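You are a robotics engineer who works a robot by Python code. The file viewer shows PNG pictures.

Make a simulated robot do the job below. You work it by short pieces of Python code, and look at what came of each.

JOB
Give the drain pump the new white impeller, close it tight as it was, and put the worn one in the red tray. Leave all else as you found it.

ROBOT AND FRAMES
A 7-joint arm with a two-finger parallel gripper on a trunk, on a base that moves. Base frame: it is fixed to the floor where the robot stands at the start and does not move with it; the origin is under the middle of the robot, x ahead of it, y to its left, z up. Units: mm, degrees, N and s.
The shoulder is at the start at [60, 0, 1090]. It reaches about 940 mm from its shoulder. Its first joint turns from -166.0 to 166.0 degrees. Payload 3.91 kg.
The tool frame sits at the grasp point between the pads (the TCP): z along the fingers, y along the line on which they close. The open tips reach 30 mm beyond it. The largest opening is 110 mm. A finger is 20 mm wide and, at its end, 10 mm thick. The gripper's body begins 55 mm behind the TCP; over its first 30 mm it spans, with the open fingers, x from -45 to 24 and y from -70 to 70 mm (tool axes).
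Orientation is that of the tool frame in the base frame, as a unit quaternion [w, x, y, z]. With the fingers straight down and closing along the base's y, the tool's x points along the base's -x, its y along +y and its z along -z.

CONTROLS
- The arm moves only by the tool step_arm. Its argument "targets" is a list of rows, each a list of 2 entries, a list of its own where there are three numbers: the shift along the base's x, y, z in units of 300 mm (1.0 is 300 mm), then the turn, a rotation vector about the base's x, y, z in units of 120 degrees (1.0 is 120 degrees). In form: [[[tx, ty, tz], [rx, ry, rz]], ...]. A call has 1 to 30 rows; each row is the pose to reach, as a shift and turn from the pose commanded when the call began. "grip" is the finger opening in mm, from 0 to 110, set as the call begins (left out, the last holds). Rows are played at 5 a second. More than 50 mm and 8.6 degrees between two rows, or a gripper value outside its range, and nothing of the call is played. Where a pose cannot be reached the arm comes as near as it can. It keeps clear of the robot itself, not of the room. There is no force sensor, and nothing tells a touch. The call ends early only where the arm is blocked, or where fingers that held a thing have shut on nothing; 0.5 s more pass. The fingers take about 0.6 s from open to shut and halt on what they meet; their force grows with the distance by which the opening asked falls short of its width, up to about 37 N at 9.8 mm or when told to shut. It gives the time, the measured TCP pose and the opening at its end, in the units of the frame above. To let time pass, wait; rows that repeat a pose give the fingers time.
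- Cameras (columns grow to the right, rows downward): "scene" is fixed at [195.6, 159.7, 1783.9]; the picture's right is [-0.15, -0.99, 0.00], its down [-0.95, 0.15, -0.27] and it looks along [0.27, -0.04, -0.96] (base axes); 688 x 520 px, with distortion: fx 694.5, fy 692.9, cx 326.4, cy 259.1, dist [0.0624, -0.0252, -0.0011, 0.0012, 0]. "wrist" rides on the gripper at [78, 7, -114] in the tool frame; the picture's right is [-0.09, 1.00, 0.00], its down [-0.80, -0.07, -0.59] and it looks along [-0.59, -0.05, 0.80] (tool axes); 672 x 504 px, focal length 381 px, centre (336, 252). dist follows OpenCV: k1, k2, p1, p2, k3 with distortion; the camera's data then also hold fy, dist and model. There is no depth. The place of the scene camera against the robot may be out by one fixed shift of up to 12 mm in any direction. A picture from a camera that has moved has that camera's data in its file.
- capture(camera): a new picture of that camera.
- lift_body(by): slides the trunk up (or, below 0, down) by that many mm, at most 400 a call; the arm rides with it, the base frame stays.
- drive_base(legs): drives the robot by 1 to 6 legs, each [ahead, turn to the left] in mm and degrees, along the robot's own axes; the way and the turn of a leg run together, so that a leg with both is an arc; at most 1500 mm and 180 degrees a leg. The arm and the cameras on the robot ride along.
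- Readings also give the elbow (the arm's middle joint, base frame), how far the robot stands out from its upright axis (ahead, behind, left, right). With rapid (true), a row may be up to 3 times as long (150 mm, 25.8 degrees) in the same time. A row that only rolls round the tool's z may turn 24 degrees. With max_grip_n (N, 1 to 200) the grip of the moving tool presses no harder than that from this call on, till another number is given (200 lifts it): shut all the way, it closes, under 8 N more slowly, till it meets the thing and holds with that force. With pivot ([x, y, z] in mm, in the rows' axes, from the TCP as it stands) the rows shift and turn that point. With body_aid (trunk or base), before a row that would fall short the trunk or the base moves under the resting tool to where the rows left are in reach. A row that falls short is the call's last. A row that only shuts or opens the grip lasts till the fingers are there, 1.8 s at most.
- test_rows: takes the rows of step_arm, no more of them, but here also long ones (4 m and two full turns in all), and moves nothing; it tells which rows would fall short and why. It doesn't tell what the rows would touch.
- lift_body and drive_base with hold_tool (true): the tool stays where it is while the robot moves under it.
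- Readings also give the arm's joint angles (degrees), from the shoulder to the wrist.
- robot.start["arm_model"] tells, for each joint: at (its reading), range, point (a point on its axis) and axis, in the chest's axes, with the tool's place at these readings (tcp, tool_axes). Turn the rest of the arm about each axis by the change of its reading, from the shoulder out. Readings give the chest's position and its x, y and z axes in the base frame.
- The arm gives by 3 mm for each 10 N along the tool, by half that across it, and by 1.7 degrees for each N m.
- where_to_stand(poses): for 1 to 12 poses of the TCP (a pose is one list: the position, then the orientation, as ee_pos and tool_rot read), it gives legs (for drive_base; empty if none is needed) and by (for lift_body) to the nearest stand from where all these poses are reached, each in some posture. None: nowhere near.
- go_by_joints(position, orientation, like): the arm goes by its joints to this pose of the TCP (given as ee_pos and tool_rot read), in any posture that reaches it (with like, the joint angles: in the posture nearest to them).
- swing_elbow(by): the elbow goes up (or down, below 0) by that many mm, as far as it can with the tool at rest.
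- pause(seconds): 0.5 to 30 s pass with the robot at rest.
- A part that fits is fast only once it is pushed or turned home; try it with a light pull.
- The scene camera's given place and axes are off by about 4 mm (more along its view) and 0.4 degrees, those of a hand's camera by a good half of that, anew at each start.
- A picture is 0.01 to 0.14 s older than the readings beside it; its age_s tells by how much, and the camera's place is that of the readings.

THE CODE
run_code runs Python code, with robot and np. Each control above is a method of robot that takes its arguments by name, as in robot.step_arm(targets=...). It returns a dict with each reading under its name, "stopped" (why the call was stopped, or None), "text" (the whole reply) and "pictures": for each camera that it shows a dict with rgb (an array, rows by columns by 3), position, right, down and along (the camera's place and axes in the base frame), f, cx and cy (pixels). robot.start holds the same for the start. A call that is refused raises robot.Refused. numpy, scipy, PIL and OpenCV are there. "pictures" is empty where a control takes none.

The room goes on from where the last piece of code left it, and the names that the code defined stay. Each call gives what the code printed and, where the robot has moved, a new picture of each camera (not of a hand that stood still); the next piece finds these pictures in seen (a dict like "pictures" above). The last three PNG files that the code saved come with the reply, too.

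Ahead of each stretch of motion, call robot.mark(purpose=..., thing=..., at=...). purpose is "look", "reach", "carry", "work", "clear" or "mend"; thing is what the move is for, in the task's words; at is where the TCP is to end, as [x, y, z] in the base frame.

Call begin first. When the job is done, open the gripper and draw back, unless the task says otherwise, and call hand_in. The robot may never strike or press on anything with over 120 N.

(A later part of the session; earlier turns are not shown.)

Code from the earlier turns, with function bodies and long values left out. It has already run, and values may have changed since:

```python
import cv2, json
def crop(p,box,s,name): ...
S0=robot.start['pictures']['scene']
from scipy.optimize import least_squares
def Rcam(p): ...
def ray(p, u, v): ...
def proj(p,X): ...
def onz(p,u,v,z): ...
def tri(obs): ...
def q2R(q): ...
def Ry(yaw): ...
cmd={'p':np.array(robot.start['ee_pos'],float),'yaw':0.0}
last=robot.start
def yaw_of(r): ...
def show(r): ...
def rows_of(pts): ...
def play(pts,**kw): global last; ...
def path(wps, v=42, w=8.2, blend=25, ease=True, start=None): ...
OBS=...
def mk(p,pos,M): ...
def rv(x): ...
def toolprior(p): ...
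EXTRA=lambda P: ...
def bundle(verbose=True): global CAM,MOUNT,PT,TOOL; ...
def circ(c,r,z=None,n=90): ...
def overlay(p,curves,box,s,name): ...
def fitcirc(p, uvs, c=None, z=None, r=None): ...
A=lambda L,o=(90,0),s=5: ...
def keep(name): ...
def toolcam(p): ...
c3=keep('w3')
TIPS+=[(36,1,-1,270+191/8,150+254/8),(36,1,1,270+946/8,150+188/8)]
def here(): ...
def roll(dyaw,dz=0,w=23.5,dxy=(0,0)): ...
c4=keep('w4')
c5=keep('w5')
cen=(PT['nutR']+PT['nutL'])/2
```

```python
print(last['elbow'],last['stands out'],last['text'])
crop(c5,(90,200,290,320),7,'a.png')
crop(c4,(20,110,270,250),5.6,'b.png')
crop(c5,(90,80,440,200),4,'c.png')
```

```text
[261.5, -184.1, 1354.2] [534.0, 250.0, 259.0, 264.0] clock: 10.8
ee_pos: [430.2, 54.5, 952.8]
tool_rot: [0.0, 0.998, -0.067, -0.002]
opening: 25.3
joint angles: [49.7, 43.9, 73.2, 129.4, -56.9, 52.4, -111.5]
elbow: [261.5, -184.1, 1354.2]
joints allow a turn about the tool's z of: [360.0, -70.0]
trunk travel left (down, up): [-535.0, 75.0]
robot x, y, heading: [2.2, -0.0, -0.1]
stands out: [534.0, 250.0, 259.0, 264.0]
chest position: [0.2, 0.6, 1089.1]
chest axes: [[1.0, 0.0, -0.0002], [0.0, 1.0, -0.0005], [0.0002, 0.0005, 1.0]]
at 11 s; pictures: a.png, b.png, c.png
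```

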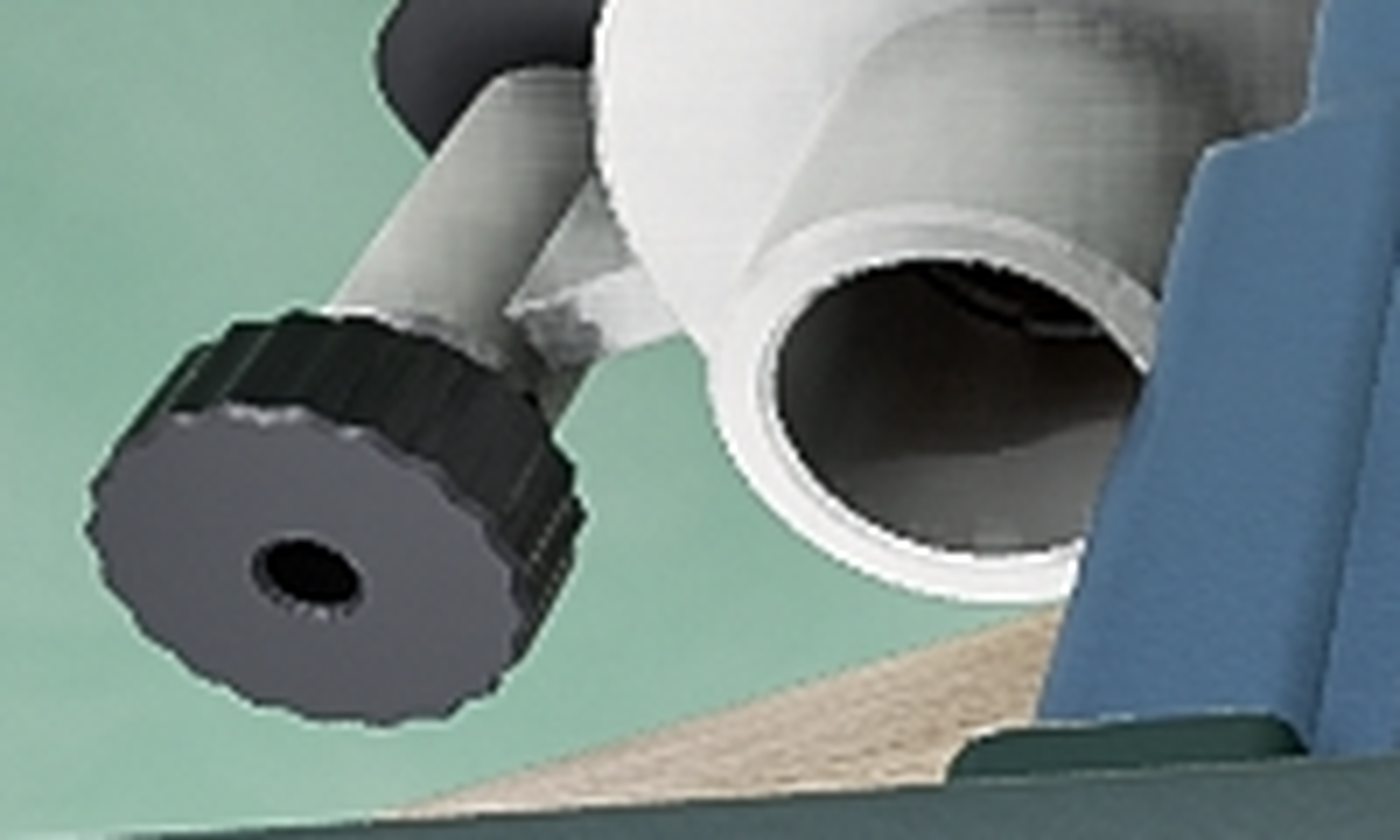

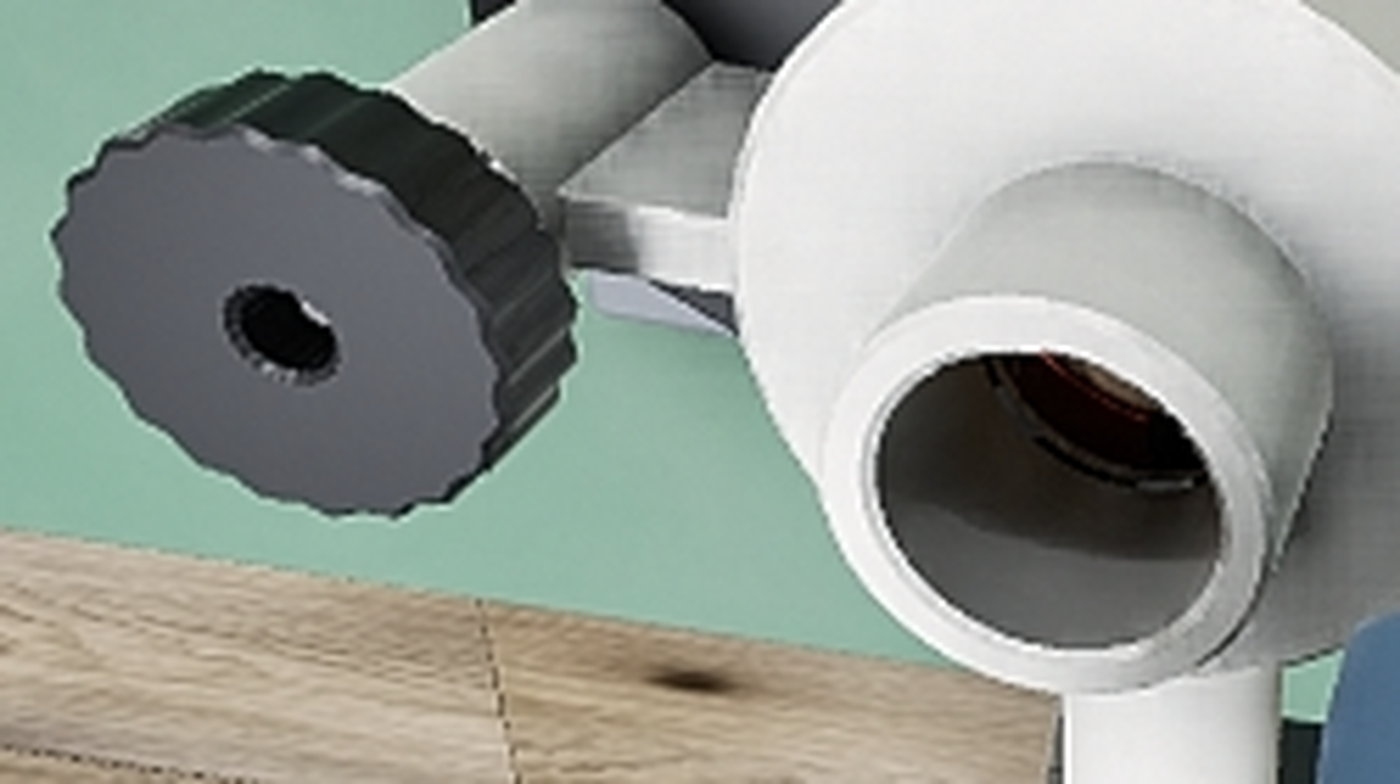

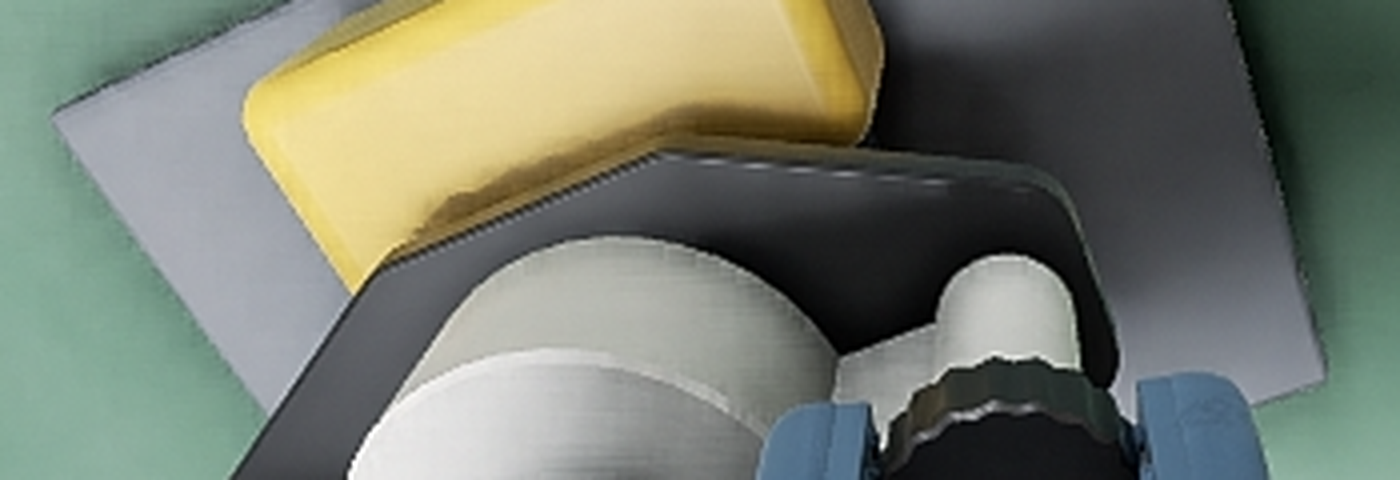

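```python
OBS['nutR']['w4']=(270+437/6,150+379/6)
OBS['nutL']['w4']=(20+283/5.6,110+335/5.6)
OBS['inlet']['w4']=(20+1049/5.6,110+504/5.6)
OBS['nutL']['w5']=(90+309/7,200+578/7)
OBS['p4']['w5']=(90+1326/4,80+380/4)
OBS['fl']['w5']=(90+664/4,80+156/4)
OBS['p2']={'w5':(90+53/4,80+118/4),'S':(265+63/7,200+374/7)}
EXTRA=lambda P:[(P['nutR'][2]-P['nutL'][2])/.2,(P['p1'][2]-P['p4'][2])/.3,(P['p1'][2]-P['p2'][2])/.3,*(((P['nutR']+P['nutL'])/2-P['inlet'])[:2]/.4)]
bundle()
def zon(p,u,v,xy):
    o,d=ray(p,u,v); t=np.dot(np.array(xy[:2])-o[:2],d[:2])/np.dot(d[:2],d[:2]); return o+t*d
print(zon(CAM['w5'],270+437/6,150+379/6,PT['nutR']))
print('boss top',fitcirc(CAM['w5'],A([(345,305),(400,312),(450,328),(490,355)],(90,200),7),c=PT['nutL'],r=8.3))
```

```text
cost 21.47627794932879 C [  75.85    4.29 -110.19] mount [-2.71 -0.34  4.49  0.05  0.14  0.17] +- [0.33 0.55 1.02 0.1  0.13 0.11] scene [-9.36  6.53 -1.96  0.16  0.26  0.13] tips,f,gap [-0.3  -0.11 -0.39  1.65]
w0 [-0.    0.34  0.17  0.1  -0.02  0.02] [ 417.84 -223.67 1216.62] (417.3, -224, 1217, 0)
w1 [-0.67  0.11 -0.14 -0.03  0.09  0.02] [ 425.88   25.8  1088.88] (425, 25, 1090, -55)
w2 [ 0.28 -0.28  0.14 -0.02 -0.05  0.02] [431.01  58.55 999.63] (430, 58, 1000, -150)
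w3 [ 0.31  0.31 -0.29  0.03  0.04 -0.  ] [429.69  57.82 950.73] (430.2, 54.6, 953.0, -156.0)
w4 [-0.25 -0.61  0.53  0.    0.   -0.01] [430.76  55.29 951.26] (431.4, 52.4, 954.8, -156.0)
w5 [ 0.25  0.03 -0.37 -0.   -0.01 -0.03] [430.7   55.6  952.31] (431.4, 52.4, 955.8, 172.0)
nutR [431.    55.29 933.17] +- [0.37 0.28 1.03] {'S': [-0.1, -0.1], 'w0': [0.1, -0.4], 'w1': [0.4, -0.5], 'w2': [0.1, -0.0], 'w3': [0.0, -0.2], 'w4': [0.3, 0.3]}
nutL [416.55 154.54 933.17] +- [0.53 0.54 1.04] {'S': [0.3, 0.1], 'w2': [0.1, -0.1], 'w3': [-0.2, 0.4], 'w4': [-0.1, -0.1], 'w5': [0.1, -0.3]}
p1 [495.47  25.41 812.1 ] +- [0.36 0.37 1.63] {'S': [-0.1, -0.1], 'w0': [-0.1, 0.3], 'w1': [-0.3, -0.1], 'w2': [0.4, -0.4], 'w3': [-0.4, 0.3]}
p4 [378.05   8.45 812.06] +- [0.63 0.46 1.64] {'S': [-0.4, -0.1], 'w1': [-0.3, 0.4], 'w5': [-0.2, 0.1]}
inlet [423.88 104.96 939.42] +- [0.52 0.34 1.14] {'S': [-0.1, -0.0], 'w2': [-0.1, 0.3], 'w3': [0.1, -0.3], 'w4': [-0.0, 0.2]}
sheet [ 663.24 -106.94  807.11] +- [1.76 0.86 3.17] {'S': [0.0, -0.2], 'w0': [0.0, -0.2]}
tc [ 363.95 -295.68  794.52] +- [1.01 1.45 5.08] {'S': [0.1, 0.2], 'w0': [0.1, 0.1]}
fl [459.52  90.26 881.66] +- [0.36 0.33 1.37] {'w2': [-0.4, 0.1], 'w1': [-0.5, -0.0], 'w0': [0.3, 0.3], 'w3': [0.3, -0.3], 'w5': [0.0, 0.1]}
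yc [477.72  78.2  853.61] +- [0.39 0.39 2.18] {'w2': [0.1, 0.0], 'w1': [0.0, -0.1]}
p2 [469.75 202.5  812.12] +- [0.58 1.04 1.64] {'w5': [-0.1, -0.1], 'S': [0.2, 0.3]}
[[0.1, -0.2], [0.2, 0.2], [-0.1, 0.3], [-0.4, 1.2], [-0.0, 0.1], [0.0, 0.7], [-0.3, 0.2], [0.1, -0.1], [-0.2, -0.4], [-0.2, 0.7], [0.2, -0.4], [0.6, 0.4], [0.1, 0.1], [-0.4, 0.5]]
[431.06  55.57 934.27]
boss top (array([416.55, 154.54]), np.float64(915.6437389625503), 8.3, np.float64(0.4836717587158816))
at 11 s; pictures: none, as the robot has not moved
```

```python
def track(pa,pb,uv,h=22,sr=25):
    a=cv2.cvtColor(pa['rgb'],cv2.COLOR_RGB2GRAY).astype(np.float32);b=cv2.cvtColor(pb['rgb'],cv2.COLOR_RGB2GRAY).astype(np.float32)
    u,v=int(uv[0]),int(uv[1]);T=a[v-h:v+h,u-h:u+h];v0=max(0,v-h-sr);u0=max(0,u-h-sr);I=b[v0:v+h+sr,u0:u+h+sr]
    m=cv2.matchTemplate(cv2.resize(I,None,fx=5,fy=5,interpolation=cv2.INTER_CUBIC),cv2.resize(T,None,fx=5,fy=5,interpolation=cv2.INTER_CUBIC),cv2.TM_CCOEFF_NORMED)
    _,s,_,l=cv2.minMaxLoc(m); return np.array(uv)+[l[0]/5+u0-(u-h),l[1]/5+v0-(v-h)],s
robot.mark(purpose='work',thing='right knurled nut: unscrew',at=[431,55,955])
r=play(roll(-270,0),grip=35)
print(keep('t')['t'])
r=play([here()],grip=0)
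c6=keep('w6');print(c6['t'])
r=play(roll(270,3.0))
c7=keep('w7');print(c7['t'])
def rise(c):
    uvL,s1=track(c5,c,OBS['nutL']['w5']);uvR,s2=track(c5,c,(342.8,213.2),h=30)
    a=zon(c,*uvL,PT['nutL']);b=zon(c,*uvR,PT['nutR']);print('L',uvL,a,'R',uvR,b,'rise',b[2]-a[2],s1,s2)
rise(c5);rise(c7)
crop(c7,(90,120,450,320),3.5,'a.png')
```

```text
t 14.1 pos [430.6, 53.1, 955.9] ypr [-97.87  -0.23   0.26] open 35.4 j [1.0, 19.0, 10.5, 129.4, -6.7, 32.0, 112.6] chest [-0.1, 0.3, 1089.2] stop None | cmd [431.4  52.4 955.8] -98.0
[430.83  53.89 955.89]
t 14.6 pos [430.3, 53.3, 955.4] ypr [-98.11   0.     0.  ] open 25.3 j [1.0, 19.1, 10.6, 129.4, -6.7, 32.1, 112.6] chest [0.0, 0.2, 1089.1] stop None | cmd [431.4  52.4 955.8] -98.0
[430.57  54.13 955.61]
t 17.8 pos [431.8, 54.7, 955.4] ypr [172.2   -0.11   0.01] open 25.3 j [49.8, 43.5, 73.3, 129.3, -56.3, 52.4, -111.8] chest [0.1, 0.6, 1089.5] stop None | cmd [431.4  52.4 958.8] 172.0
[431.83  55.27 955.11]
L [134.14 282.57] [416.29 154.34 933.85] R [342.8 213.2] [431.05  55.52 935.09] rise 1.237556423549222 0.9991018772125244 0.9992178082466125
L [137.34 278.97] [416.84 154.77 932.5 ] R [342.8 210. ] [431.03  55.44 932.59] rise 0.0939994018009429 0.9763762354850769 0.9737650752067566
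at 18 s; pictures: scene, wrist, a.png
```

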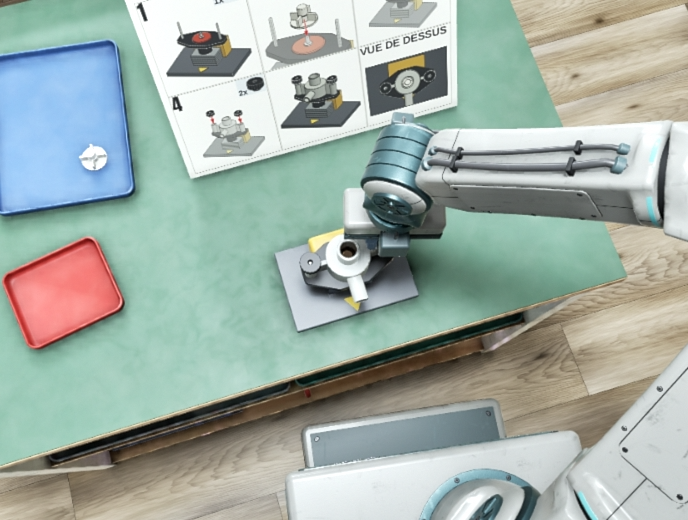

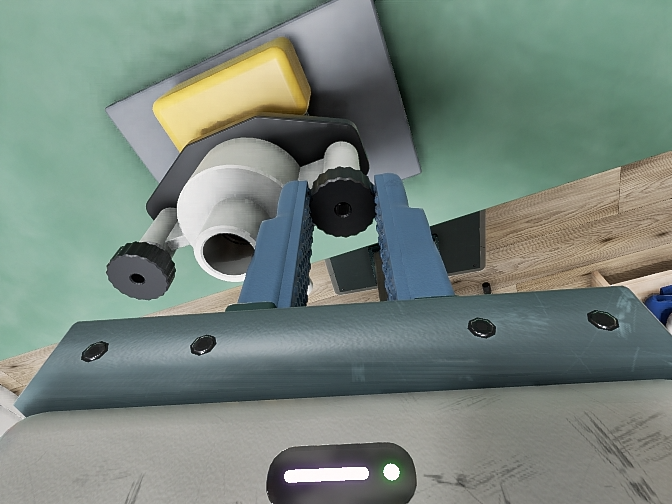

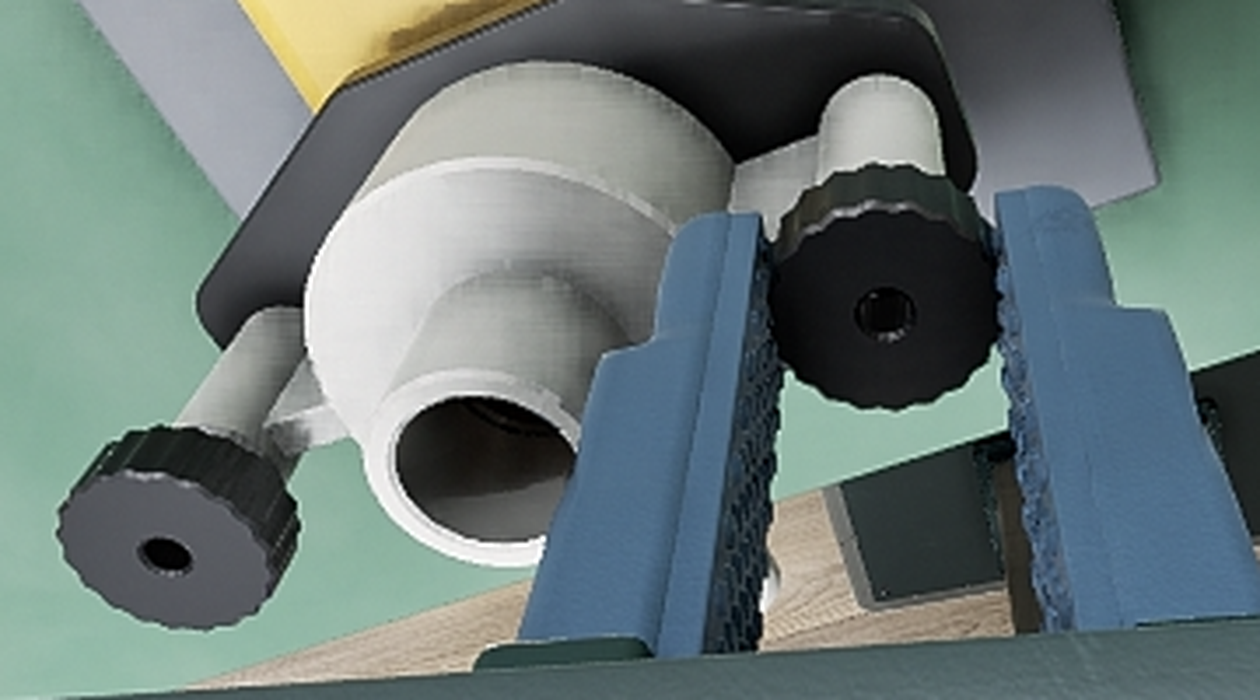

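```python
def camat(p,t,Rt):
    c=mk(p,t+Rt@MOUNT[0],Rt@MOUNT[1]); c['f']=MOUNT[2]; c['t']=t; c['Rt']=Rt; return c
def pnp(c,X,UV,sig=.25):
    def f(x):
        cc=camat(c,c['t']+x[:3],rv(x[3:])@c['Rt']); return np.r_[((proj(cc,X)-UV)/sig).ravel(),x[:3]/.6,x[3:]/.15]
    s=least_squares(f,np.zeros(6),loss='soft_l1'); cc=camat(c,c['t']+s.x[:3],rv(s.x[3:])@c['Rt']); cc['res']=s.fun[:-6]*sig; return cc
for n in TOOL: CAM[n]['t'],CAM[n]['Rt']=TOOL[n]
C5=CAM['w5']
ref5=[(OBS['nutL']['w5'],933.2,12),((227,258),939.4,26),(OBS['fl']['w5'],881.7,10),(OBS['p4']['w5'],812.1,8),(OBS['p2']['w5'],812.1,10),((342,146),881.7,14),((145,208),881,8),((186,146),881.7,8),((164,244),912,6)]
def relpose(cref,ref,c):
    X=np.array([onz(cref,*uv,z) for uv,z,h in ref]);T=[track(cref,c,uv,h=h,sr=14) for uv,z,h in ref]
    ok=np.array([t[1]>.85 for t in T]); return pnp(c,X[ok],np.array([t[0] for t in T])[ok])
def rise(c):
    cc=relpose(C5,ref5,c);uvR,s2=track(c5,c,(342.8,213.2),h=30);print('tool',cc['t'],'res',np.abs(cc['res']).max(),'nut',uvR,zon(cc,*uvR,PT['nutR']));return cc
rise(C5);rise(c7)
print(track(c5,c6,(342.8,213.2),h=30))
crop(c6,(200,0,500,260),4,'a.png')
```

```text
tool [430.7   55.6  952.31] res 1.1368683772161603e-13 nut [342.8 213.2] [431.06  55.59 934.29]
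tool [430.73  55.77 955.39] res 0.7481435801119574 nut [342.8 210. ] [431.08  55.68 934.9 ]
(array([342.6, 210. ]), 0.9469178318977356)
at 18 s; pictures: a.png
```

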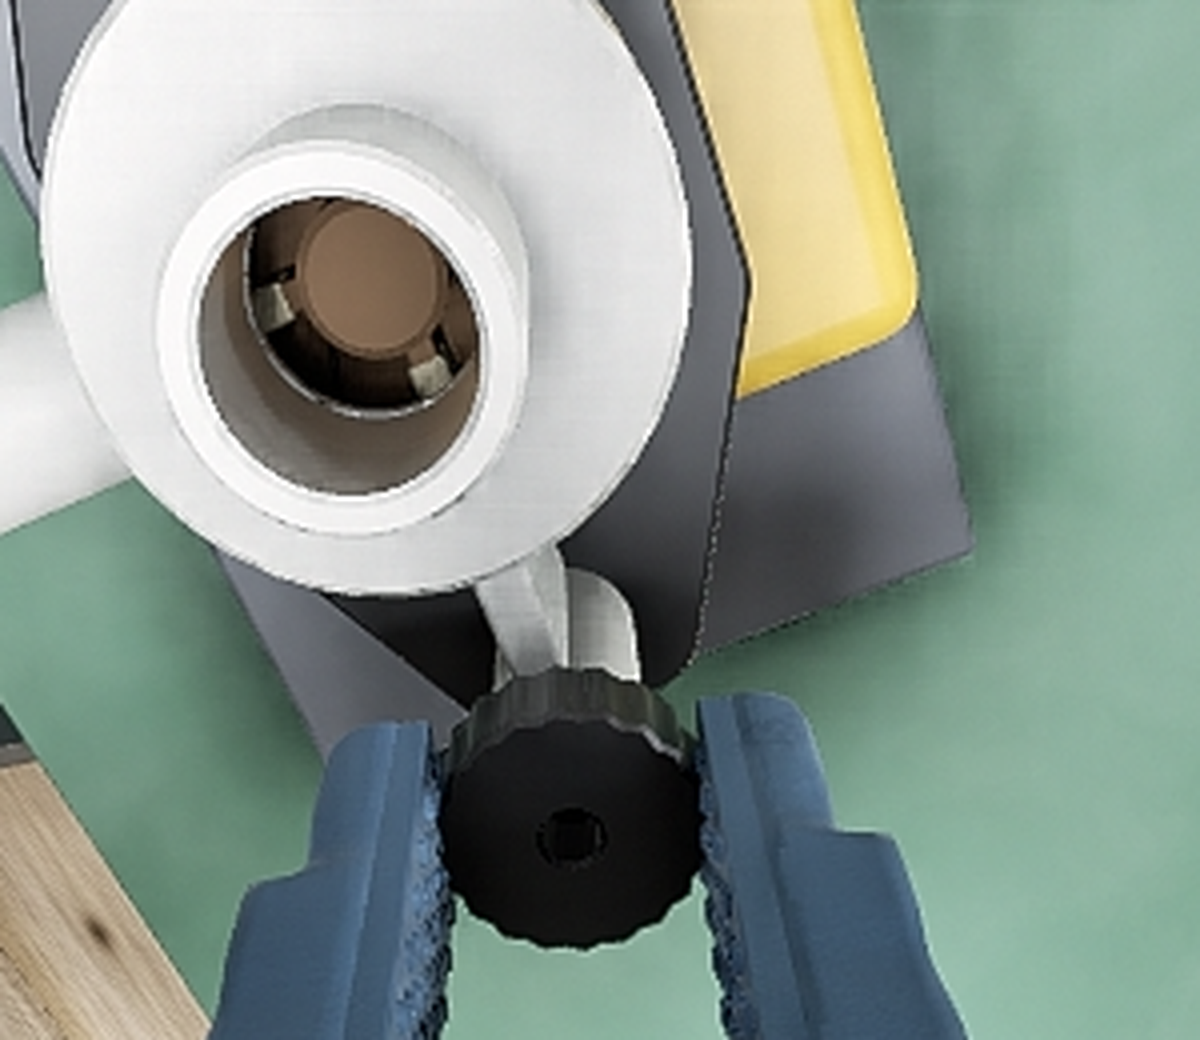

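```python
def nutz(c):
    cc=relpose(C5,ref5,c);uvR,s2=track(c5,c,(342.8,213.2),h=30);X=zon(cc,*uvR,PT['nutR']);print('   tool',cc['t'],'res',np.abs(cc['res']).max().round(2),'nut',uvR,X);return X[2],cc
turned={'R':598}; zn=934.9
robot.mark(purpose='work',thing='right knurled nut: unscrew',at=[431,55,957])
for i in range(2):
    r=play(path([(431.4,53.6,zn+19.3,-188)],w=23.5),grip=35)
    if r['stopped']: break
    r=play([here()],grip=0)
    r=play(roll(360,3.8))
    if r['stopped']: break
    turned['R']+=360
    z,cc=nutz(keep('u%d'%i)); d=z-zn; zn=z; print('turned',turned,'rise',d)
    if d>1.6 or d<0.3: break
crop(cc,(90,120,450,320),3.5,'a.png')
```

```text
t 21.8 pos [429.9, 54.3, 953.8] ypr [172.2   -0.13  -0.22] open 35.2 j [-40.9, 23.1, -37.4, 129.4, 25.2, 34.6, 172.3] chest [0.1, -0.3, 1089.5] stop None | cmd [431.4  53.6 954.2] -188.0
t 22.4 pos [431.3, 54.5, 952.5] ypr [172.09  -0.11   0.01] open 25.6 j [-40.9, 23.2, -37.4, 129.3, 25.1, 34.6, 172.7] chest [0.1, -0.0, 1089.4] stop None | cmd [431.4  53.6 954.2] -188.0
t 26.4 pos [431.8, 54.2, 953.9] ypr [172.09  -0.11   0.01] open 25.6 j [29.8, 24.9, 44.2, 129.3, -29.9, 36.1, -135.5] chest [1.2, 0.1, 1088.6] stop None | cmd [431.4  53.6 958. ] 172.0
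   tool [431.13  55.74 953.71] res 0.27 nut [342.8 214.2] [431.11  55.8  935.7 ]
turned {'R': 958} rise 0.7966572995369461
t 30.4 pos [432.2, 55.5, 954.2] ypr [171.98  -0.24  -0.1 ] open 35.3 j [-47.6, 25.5, -45.5, 129.1, 31.1, 36.8, 167.3] chest [0.7, -0.0, 1088.7] stop None | cmd [431.4  53.6 955. ] -188.0
t 30.9 pos [433.2, 53.2, 953.1] ypr [171.85  -0.23   0.02] open 25.1 j [-47.5, 25.5, -45.6, 129.1, 31.0, 36.7, 167.2] chest [0.8, 0.2, 1088.7] stop None | cmd [431.4  53.6 955. ] -188.0
t 35.0 pos [432.3, 53.3, 955.5] ypr [172.32   0.1   -0.24] open 25.1 j [24.9, 22.9, 38.0, 129.3, -24.7, 34.7, -140.8] chest [1.1, 0.3, 1088.9] stop None | cmd [431.4  53.6 958.8] 172.0
   tool [431.12  55.74 954.79] res 0.44 nut [342.8 213.8] [431.12  55.84 936.45]
turned {'R': 1318} rise 0.7549945562667517
at 35 s; pictures: scene, wrist, a.png
```

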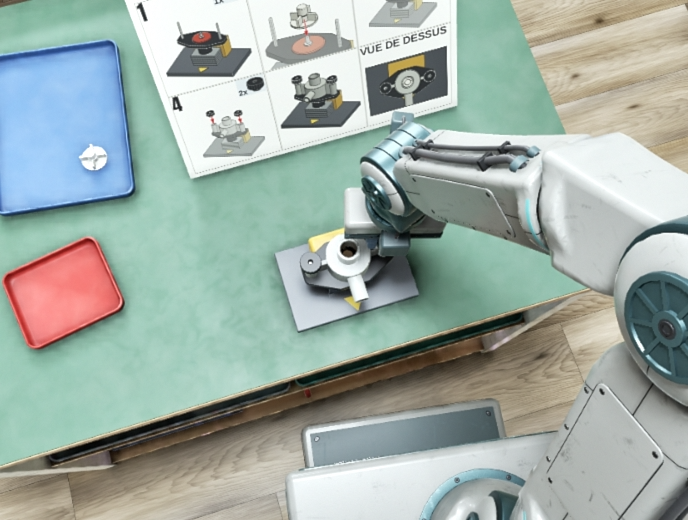

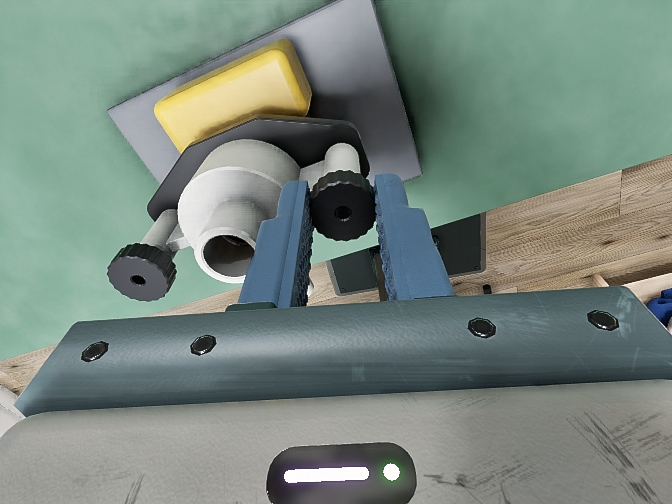

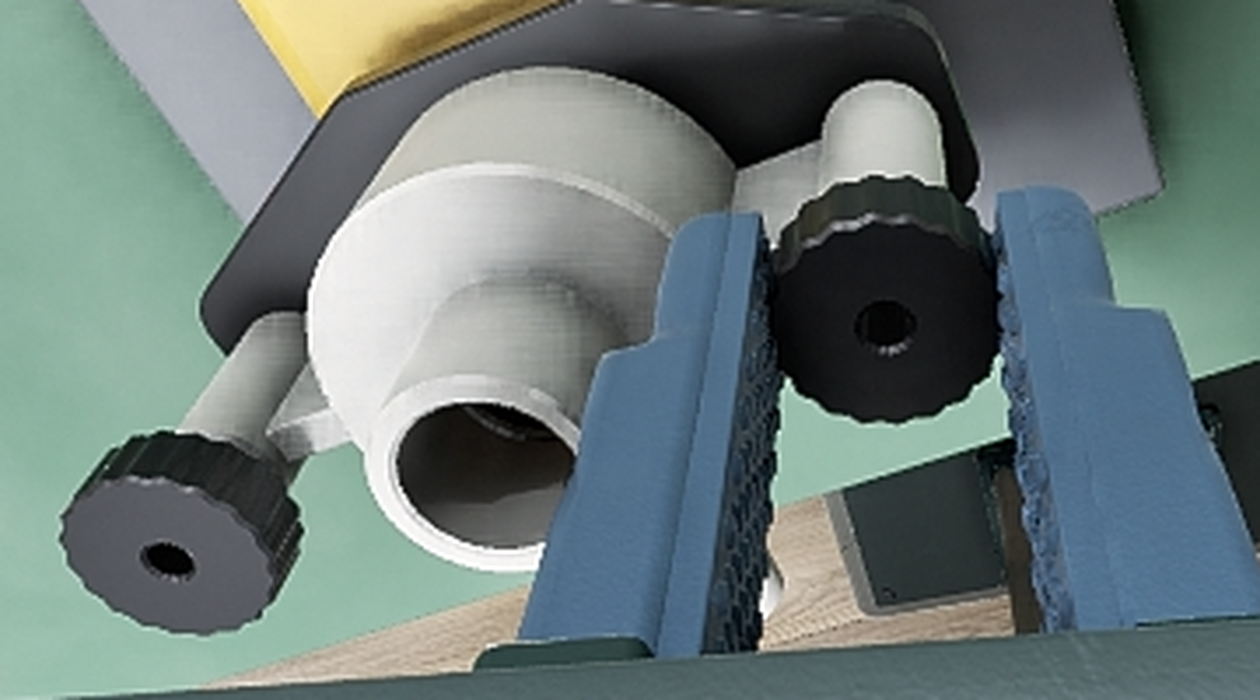

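```python
robot.mark(purpose='work',thing='right knurled nut: unscrew',at=[431,55,959])
for i in range(2,6):
    r=play(path([(431.0,54.6,zn+19.3,-188)],w=23.5),grip=35)
    if r['stopped']: break
    r=play([here()],grip=0)
    r=play(roll(360,3.8))
    if r['stopped']: break
    turned['R']+=360
    z,cc=nutz(keep('u%d'%i)); d=z-zn; zn=z; print('turned',turned,'rise',d)
    if d>1.3 or d<0.5: break
crop(cc,(90,120,450,320),3.5,'a.png')
```

```text
t 38.9 pos [432.3, 54.5, 955.1] ypr [171.74  -0.24  -0.1 ] open 35.1 j [-51.8, 27.4, -50.9, 129.1, 35.3, 38.4, 163.4] chest [0.8, 0.5, 1088.4] stop None | cmd [431.    54.6  955.75] -188.0
t 39.5 pos [431.8, 54.7, 955.4] ypr [171.74   0.     0.  ] open 25.3 j [-51.8, 27.4, -51.0, 129.2, 35.2, 38.3, 163.5] chest [0.7, 0.3, 1088.4] stop None | cmd [431.    54.6  955.75] -188.0
t 43.5 pos [430.7, 54.5, 957.1] ypr [172.43   0.12   0.11] open 25.3 j [22.7, 21.8, 35.8, 129.2, -22.7, 34.8, -142.4] chest [0.9, -0.2, 1088.5] stop None | cmd [431.    54.6  959.55] 172.0
   tool [430.52  56.45 957.81] res 0.84 nut [342.8 213.2] [431.22  56.35 940.22]
turned {'R': 1678} rise 3.7725466377494286
at 43 s; pictures: scene, wrist, a.png
```

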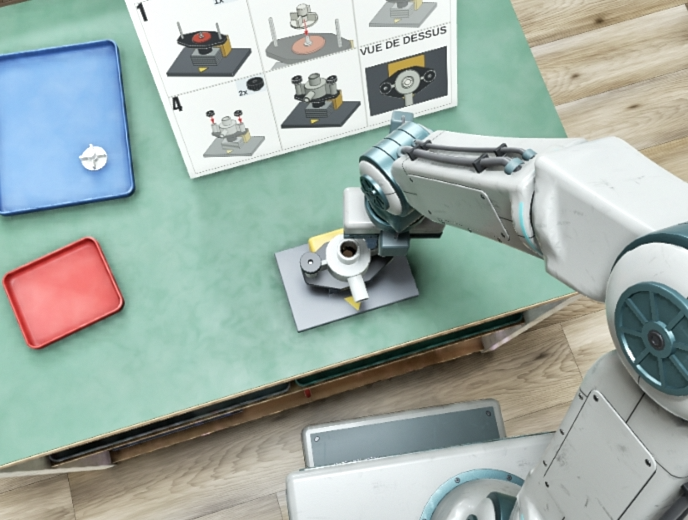

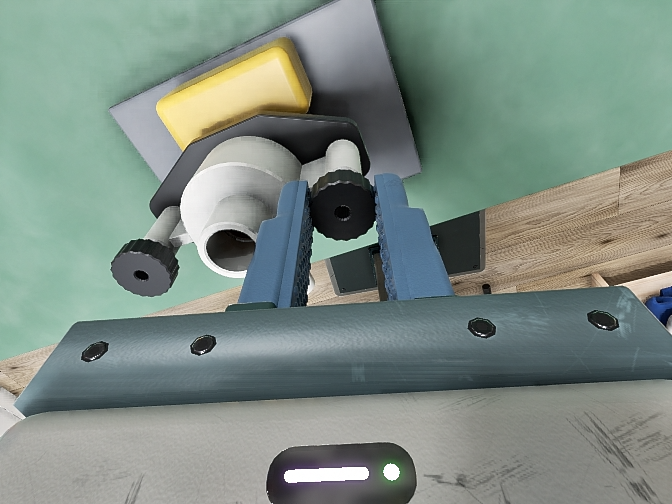

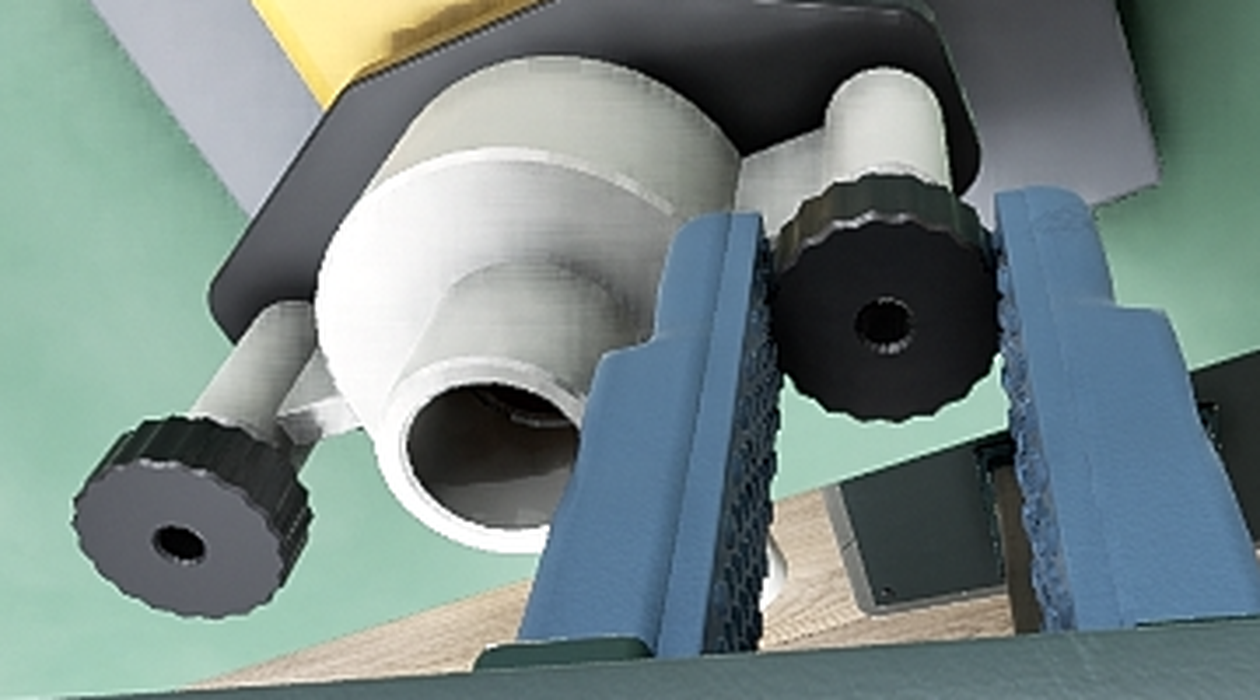

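```python
cRfree=cc
print('plate bottom',zon(CAM['w0'],531,96,PT['p1']))
robot.mark(purpose='carry',thing='right knurled nut',at=[440,-70,840])
r=play(path([(431,54.6,985,168),(433,5,985,130)],blend=14,v=25))
c8=keep('w8')
crop(c8,(60,120,460,330),3.5,'a.png')
```

```text
plate bottom [496.32  24.87 800.83]
t 45.5 pos [432.4, 6.9, 983.3] ypr [129.84   0.06  -0.15] open 25.3 j [24.3, 16.3, 28.3, 128.7, -12.6, 37.3, -116.8] chest [0.6, 0.4, 1088.1] stop None | cmd [433.   5. 985.] 130.0
at 45 s; pictures: scene, wrist, a.png
```

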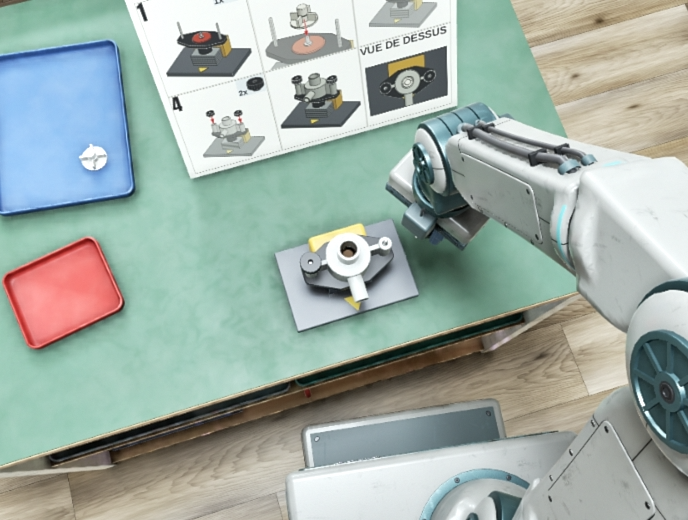

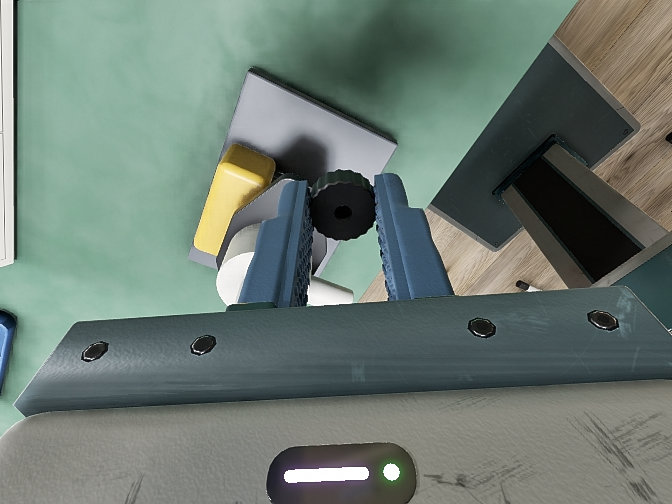

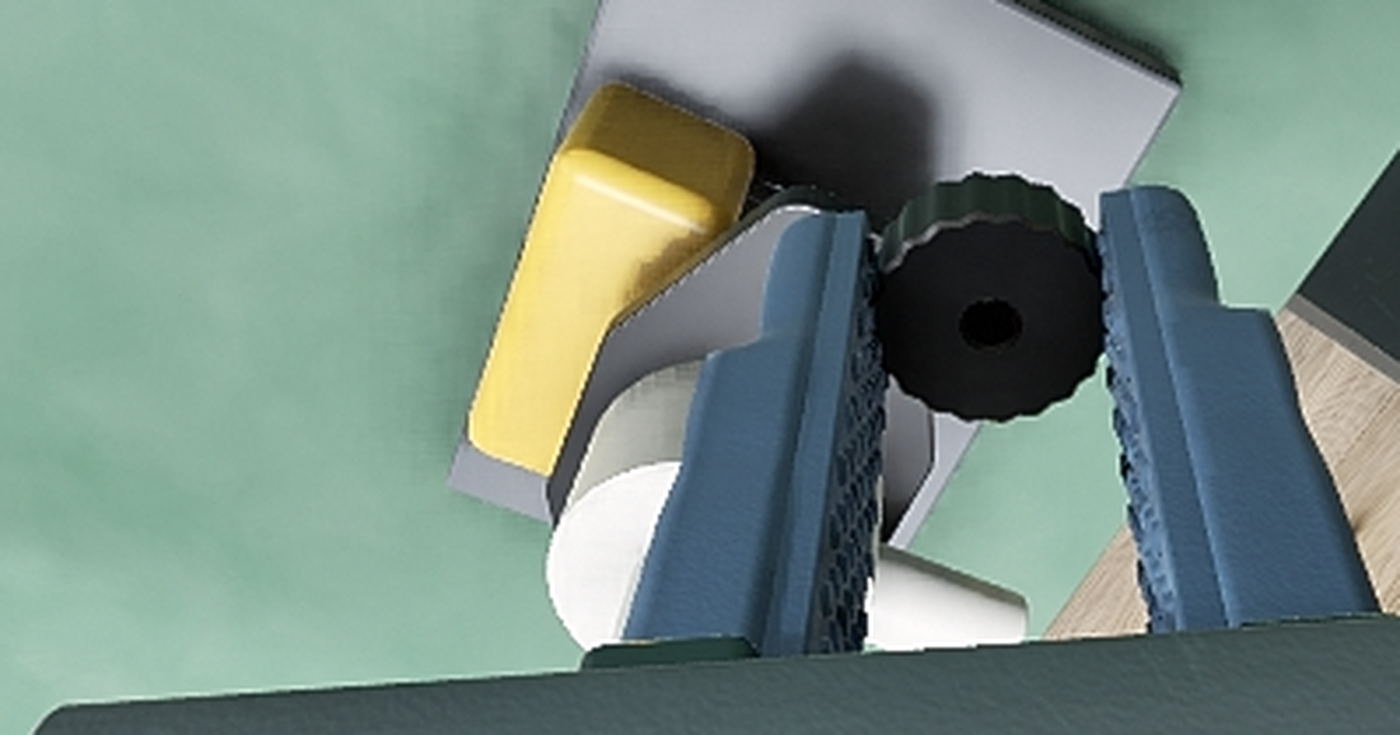

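```python
def scam(): 
    p=robot.capture(camera='scene')['pictures']['scene']; c=dict(CAM['S']); 
    c['rgb']=np.mean([p['rgb']]+[robot.capture(camera='scene')['pictures']['scene']['rgb'] for _ in range(3)],0).astype(np.uint8); return c
sc=scam()
overlay(sc,[circ(PT['nutR'],8.3,917,n=40),circ(PT['nutR'],2.5,928,n=16)],(360,220,410,270),18,'a.png')
crop(c8,(230,50,410,170),7,'b.png')
def warp(c,x0,x1,y0,y1,z,st=1.):
    xs=np.arange(x1,x0,-st);ys=np.arange(y1,y0,-st);G=np.stack(np.meshgrid(xs,ys,indexing='ij'),-1)
    uv=proj(c,np.c_[G.reshape(-1,2),np.full(G.shape[0]*G.shape[1],z)]).reshape(*G.shape[:2],2).astype(np.float32)-.5
    return cv2.remap(c['rgb'],uv[...,0],uv[...,1],cv2.INTER_CUBIC)
def planez(ca,cb,box,zs):
    out=[]
    for z in zs:
        ims=[warp(c,*box,z).astype(np.float32) for c in(ca,cb)]
        m=np.ones(ims[0].shape[:2],bool)
        for im in ims: m&=(im[...,1]>im[...,0]+18)&(im[...,1]>im[...,2]+8)&(im[...,1]>110)
        m=cv2.erode(m.astype(np.uint8),np.ones((25,25)))>0
        g=[cv2.GaussianBlur(im.mean(2),(0,0),1.5)-cv2.GaussianBlur(im.mean(2),(0,0),5) for im in ims]
        out.append(np.corrcoef(g[0][m],g[1][m])[0,1])
    return zs[int(np.argmax(out))],round(max(out),2),m.sum()
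zs=np.arange(790,818,1.)
for a,b in [(c8,CAM['w1']),(c8,CAM['w0']),(CAM['w0'],CAM['w1']),(CAM['w0'],CAM['w2']),(CAM['w1'],CAM['w2']),(c8,CAM['w2']),(CAM['w1'],CAM['w5'])]: print(planez(a,b,(330,650,-250,350),zs))
```

```text
(np.float64(801.0), np.float64(0.76), np.int64(13532))
(np.float64(798.0), np.float64(0.74), np.int64(16212))
(np.float64(800.0), np.float64(0.16), np.int64(51963))
(np.float64(813.0), np.float64(0.04), np.int64(29347))
(np.float64(797.0), np.float64(0.73), np.int64(19254))
(np.float64(806.0), np.float64(0.45), np.int64(480))
(np.float64(798.0), np.float64(0.44), np.int64(5528))
at 45 s; pictures: a.png, b.png
```

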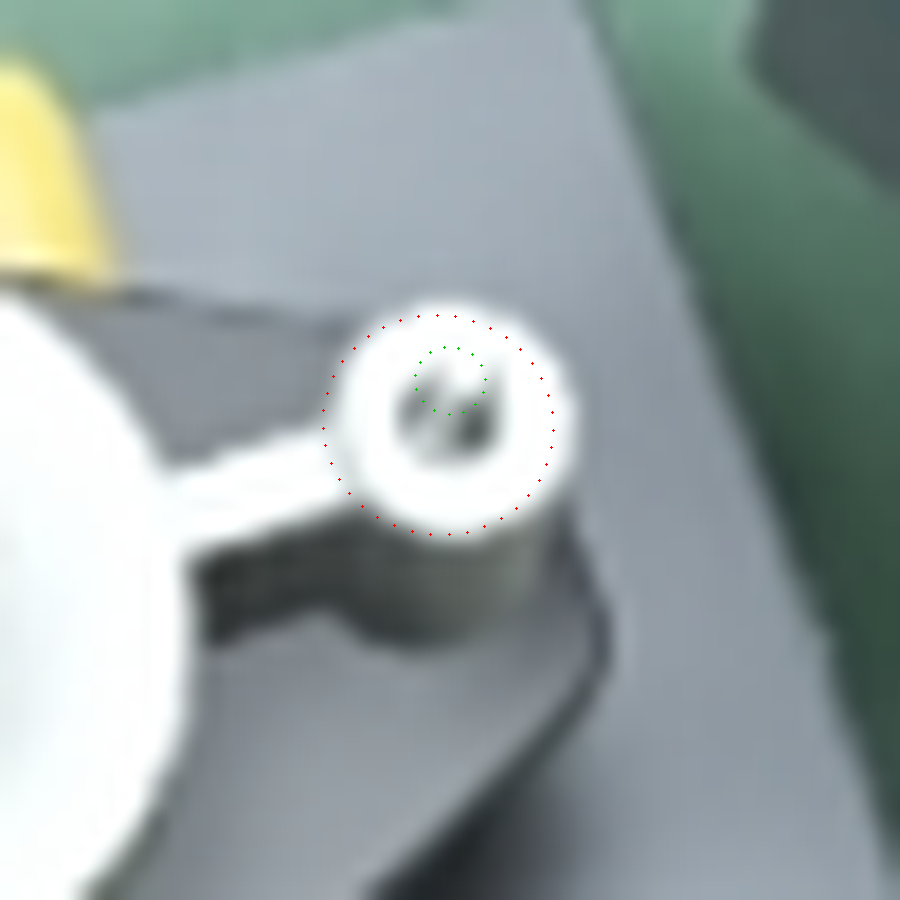

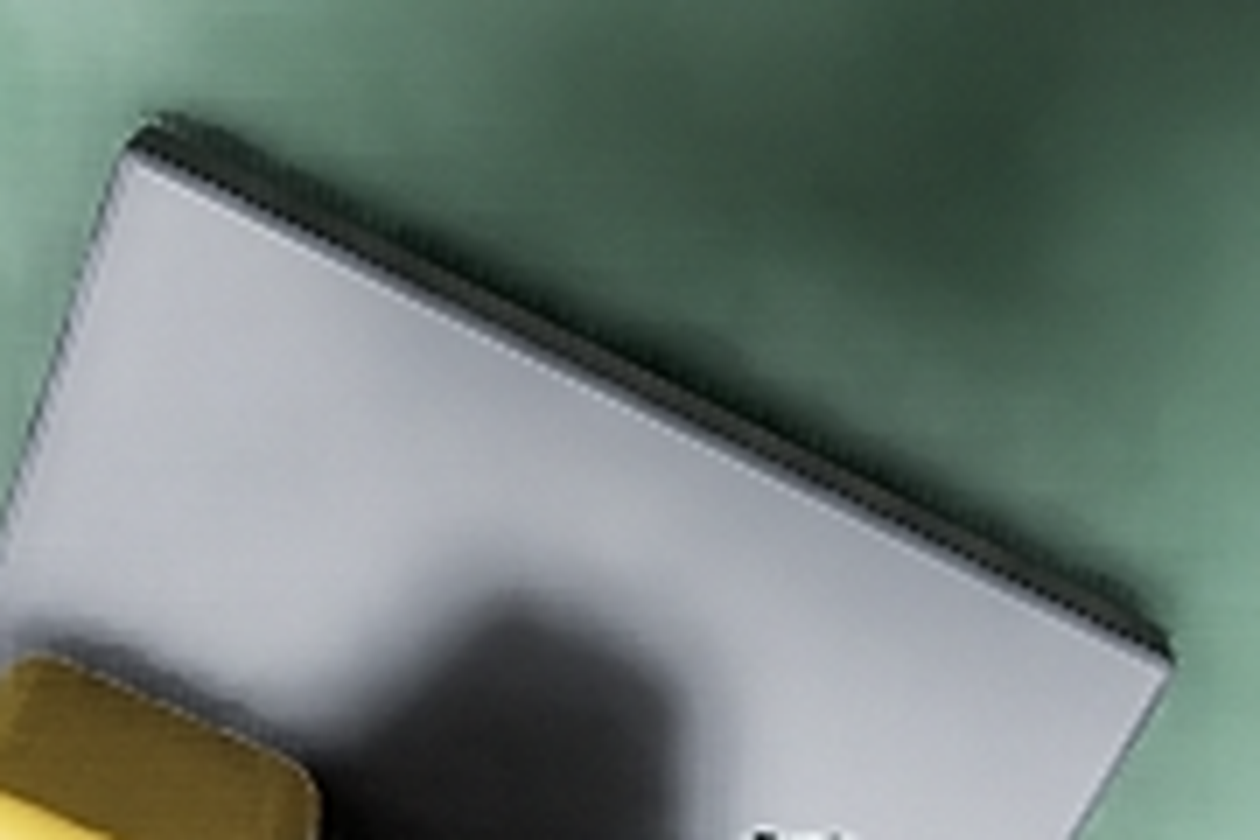

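```python
for nm,uv in dict(tray=(95,240),sheet=(300,100),plateL=(280,255),plateR=(414,294),plateN=(298,328),nutL=(310,262),inlet=(348,250)).items(): print(nm,track(S0,sc,uv,h=10,sr=5)[0]-uv)
print(seen['scene']['position'])
P=path([(440,-65,960,90),(440,-70,870,30),(440,-70,835,20)],blend=30)
print(len(P),robot.test_rows(targets=rows_of(P))['text'])
robot.mark(purpose='carry',thing='right knurled nut',at=[440,-70,834])
r=play(P)
c9=keep('w9');print(c9['t'],track(c8,c9,(342.8,213.2),h=30))
```

```text
tray [0. 0.]
sheet [0. 0.]
plateL [0.6 0. ]
plateR [ 0.8 -0.8]
plateN [1.2 0. ]
nutL [ 1.  -0.2]
inlet [ 0.8 -0.4]
[ 195.6  159.7 1783.9]
16 every row is in reach
t 48.9 pos [441.0, -70.0, 835.5] ypr [20.28 -0.02  0.11] open 25.3 j [8.7, 37.3, -2.0, 127.8, 5.3, 14.9, -35.7] chest [0.6, 0.4, 1088.1] stop None | cmd [440. -70. 835.] 20.0
[441.28 -70.05 834.97] (array([342.8, 213.6]), 0.7121801376342773)
at 49 s; pictures: scene, wrist
```

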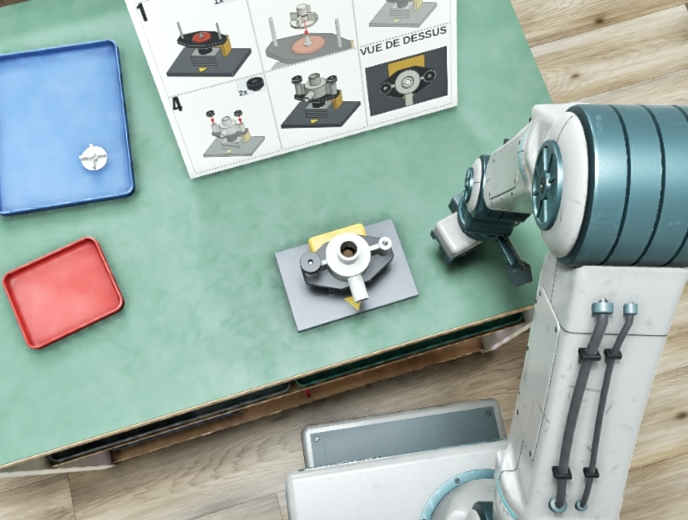

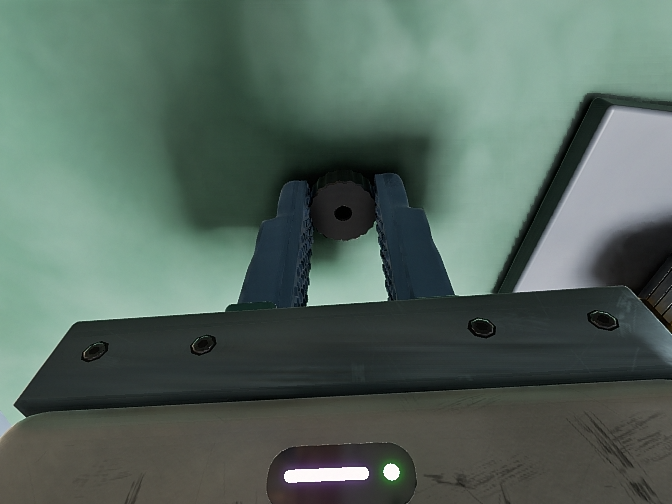

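```python
robot.mark(purpose='clear',thing='right knurled nut',at=[440,-70,900])
r=play([here()],grip=40)
c10=keep('w10');print(c10['t'],track(c9,c10,(342.8,213.2),h=20))
robot.mark(purpose='reach',thing='left knurled nut of the pump cover',at=[417,153,953])
r=play(path([(440,-70,900,10),(436,-50,1010,-30),(417,153,1010,-130),(416.5,153.3,985,-150)],blend=35))
c11=keep('w11');print(c11['t'])
crop(c10,(250,130,450,280),5,'a.png')
overlay(c11,[circ(PT['nutL'],13.5),circ(PT['nutL'],3.2),circ(PT['nutR'],8.3,916.5),circ(cen,29,916.5),circ(cen,14.2,939.4)],(280,80,640,300),4,'b.png')
```

```text
t 49.5 pos [440.2, -69.9, 834.0] ypr [19.7  -0.13  0.09] open 40.3 j [8.9, 37.5, -2.0, 127.8, 5.5, 14.8, -35.6] chest [0.7, 0.4, 1088.0] stop None | cmd [440. -70. 835.] 20.0
[440.8  -70.62 833.84] (array([345. , 215.4]), 0.9570280909538269)
t 54.5 pos [417.4, 154.7, 983.6] ypr [-149.87   -0.25    0.05] open 40.3 j [-53.5, 19.8, -34.6, 125.7, 17.5, 39.4, 156.7] chest [-0.9, 0.6, 1090.5] stop None | cmd [416.5 153.3 985. ] -150.0
[417.12 154.77 983.54]
at 55 s; pictures: scene, wrist, a.png, b.png
```

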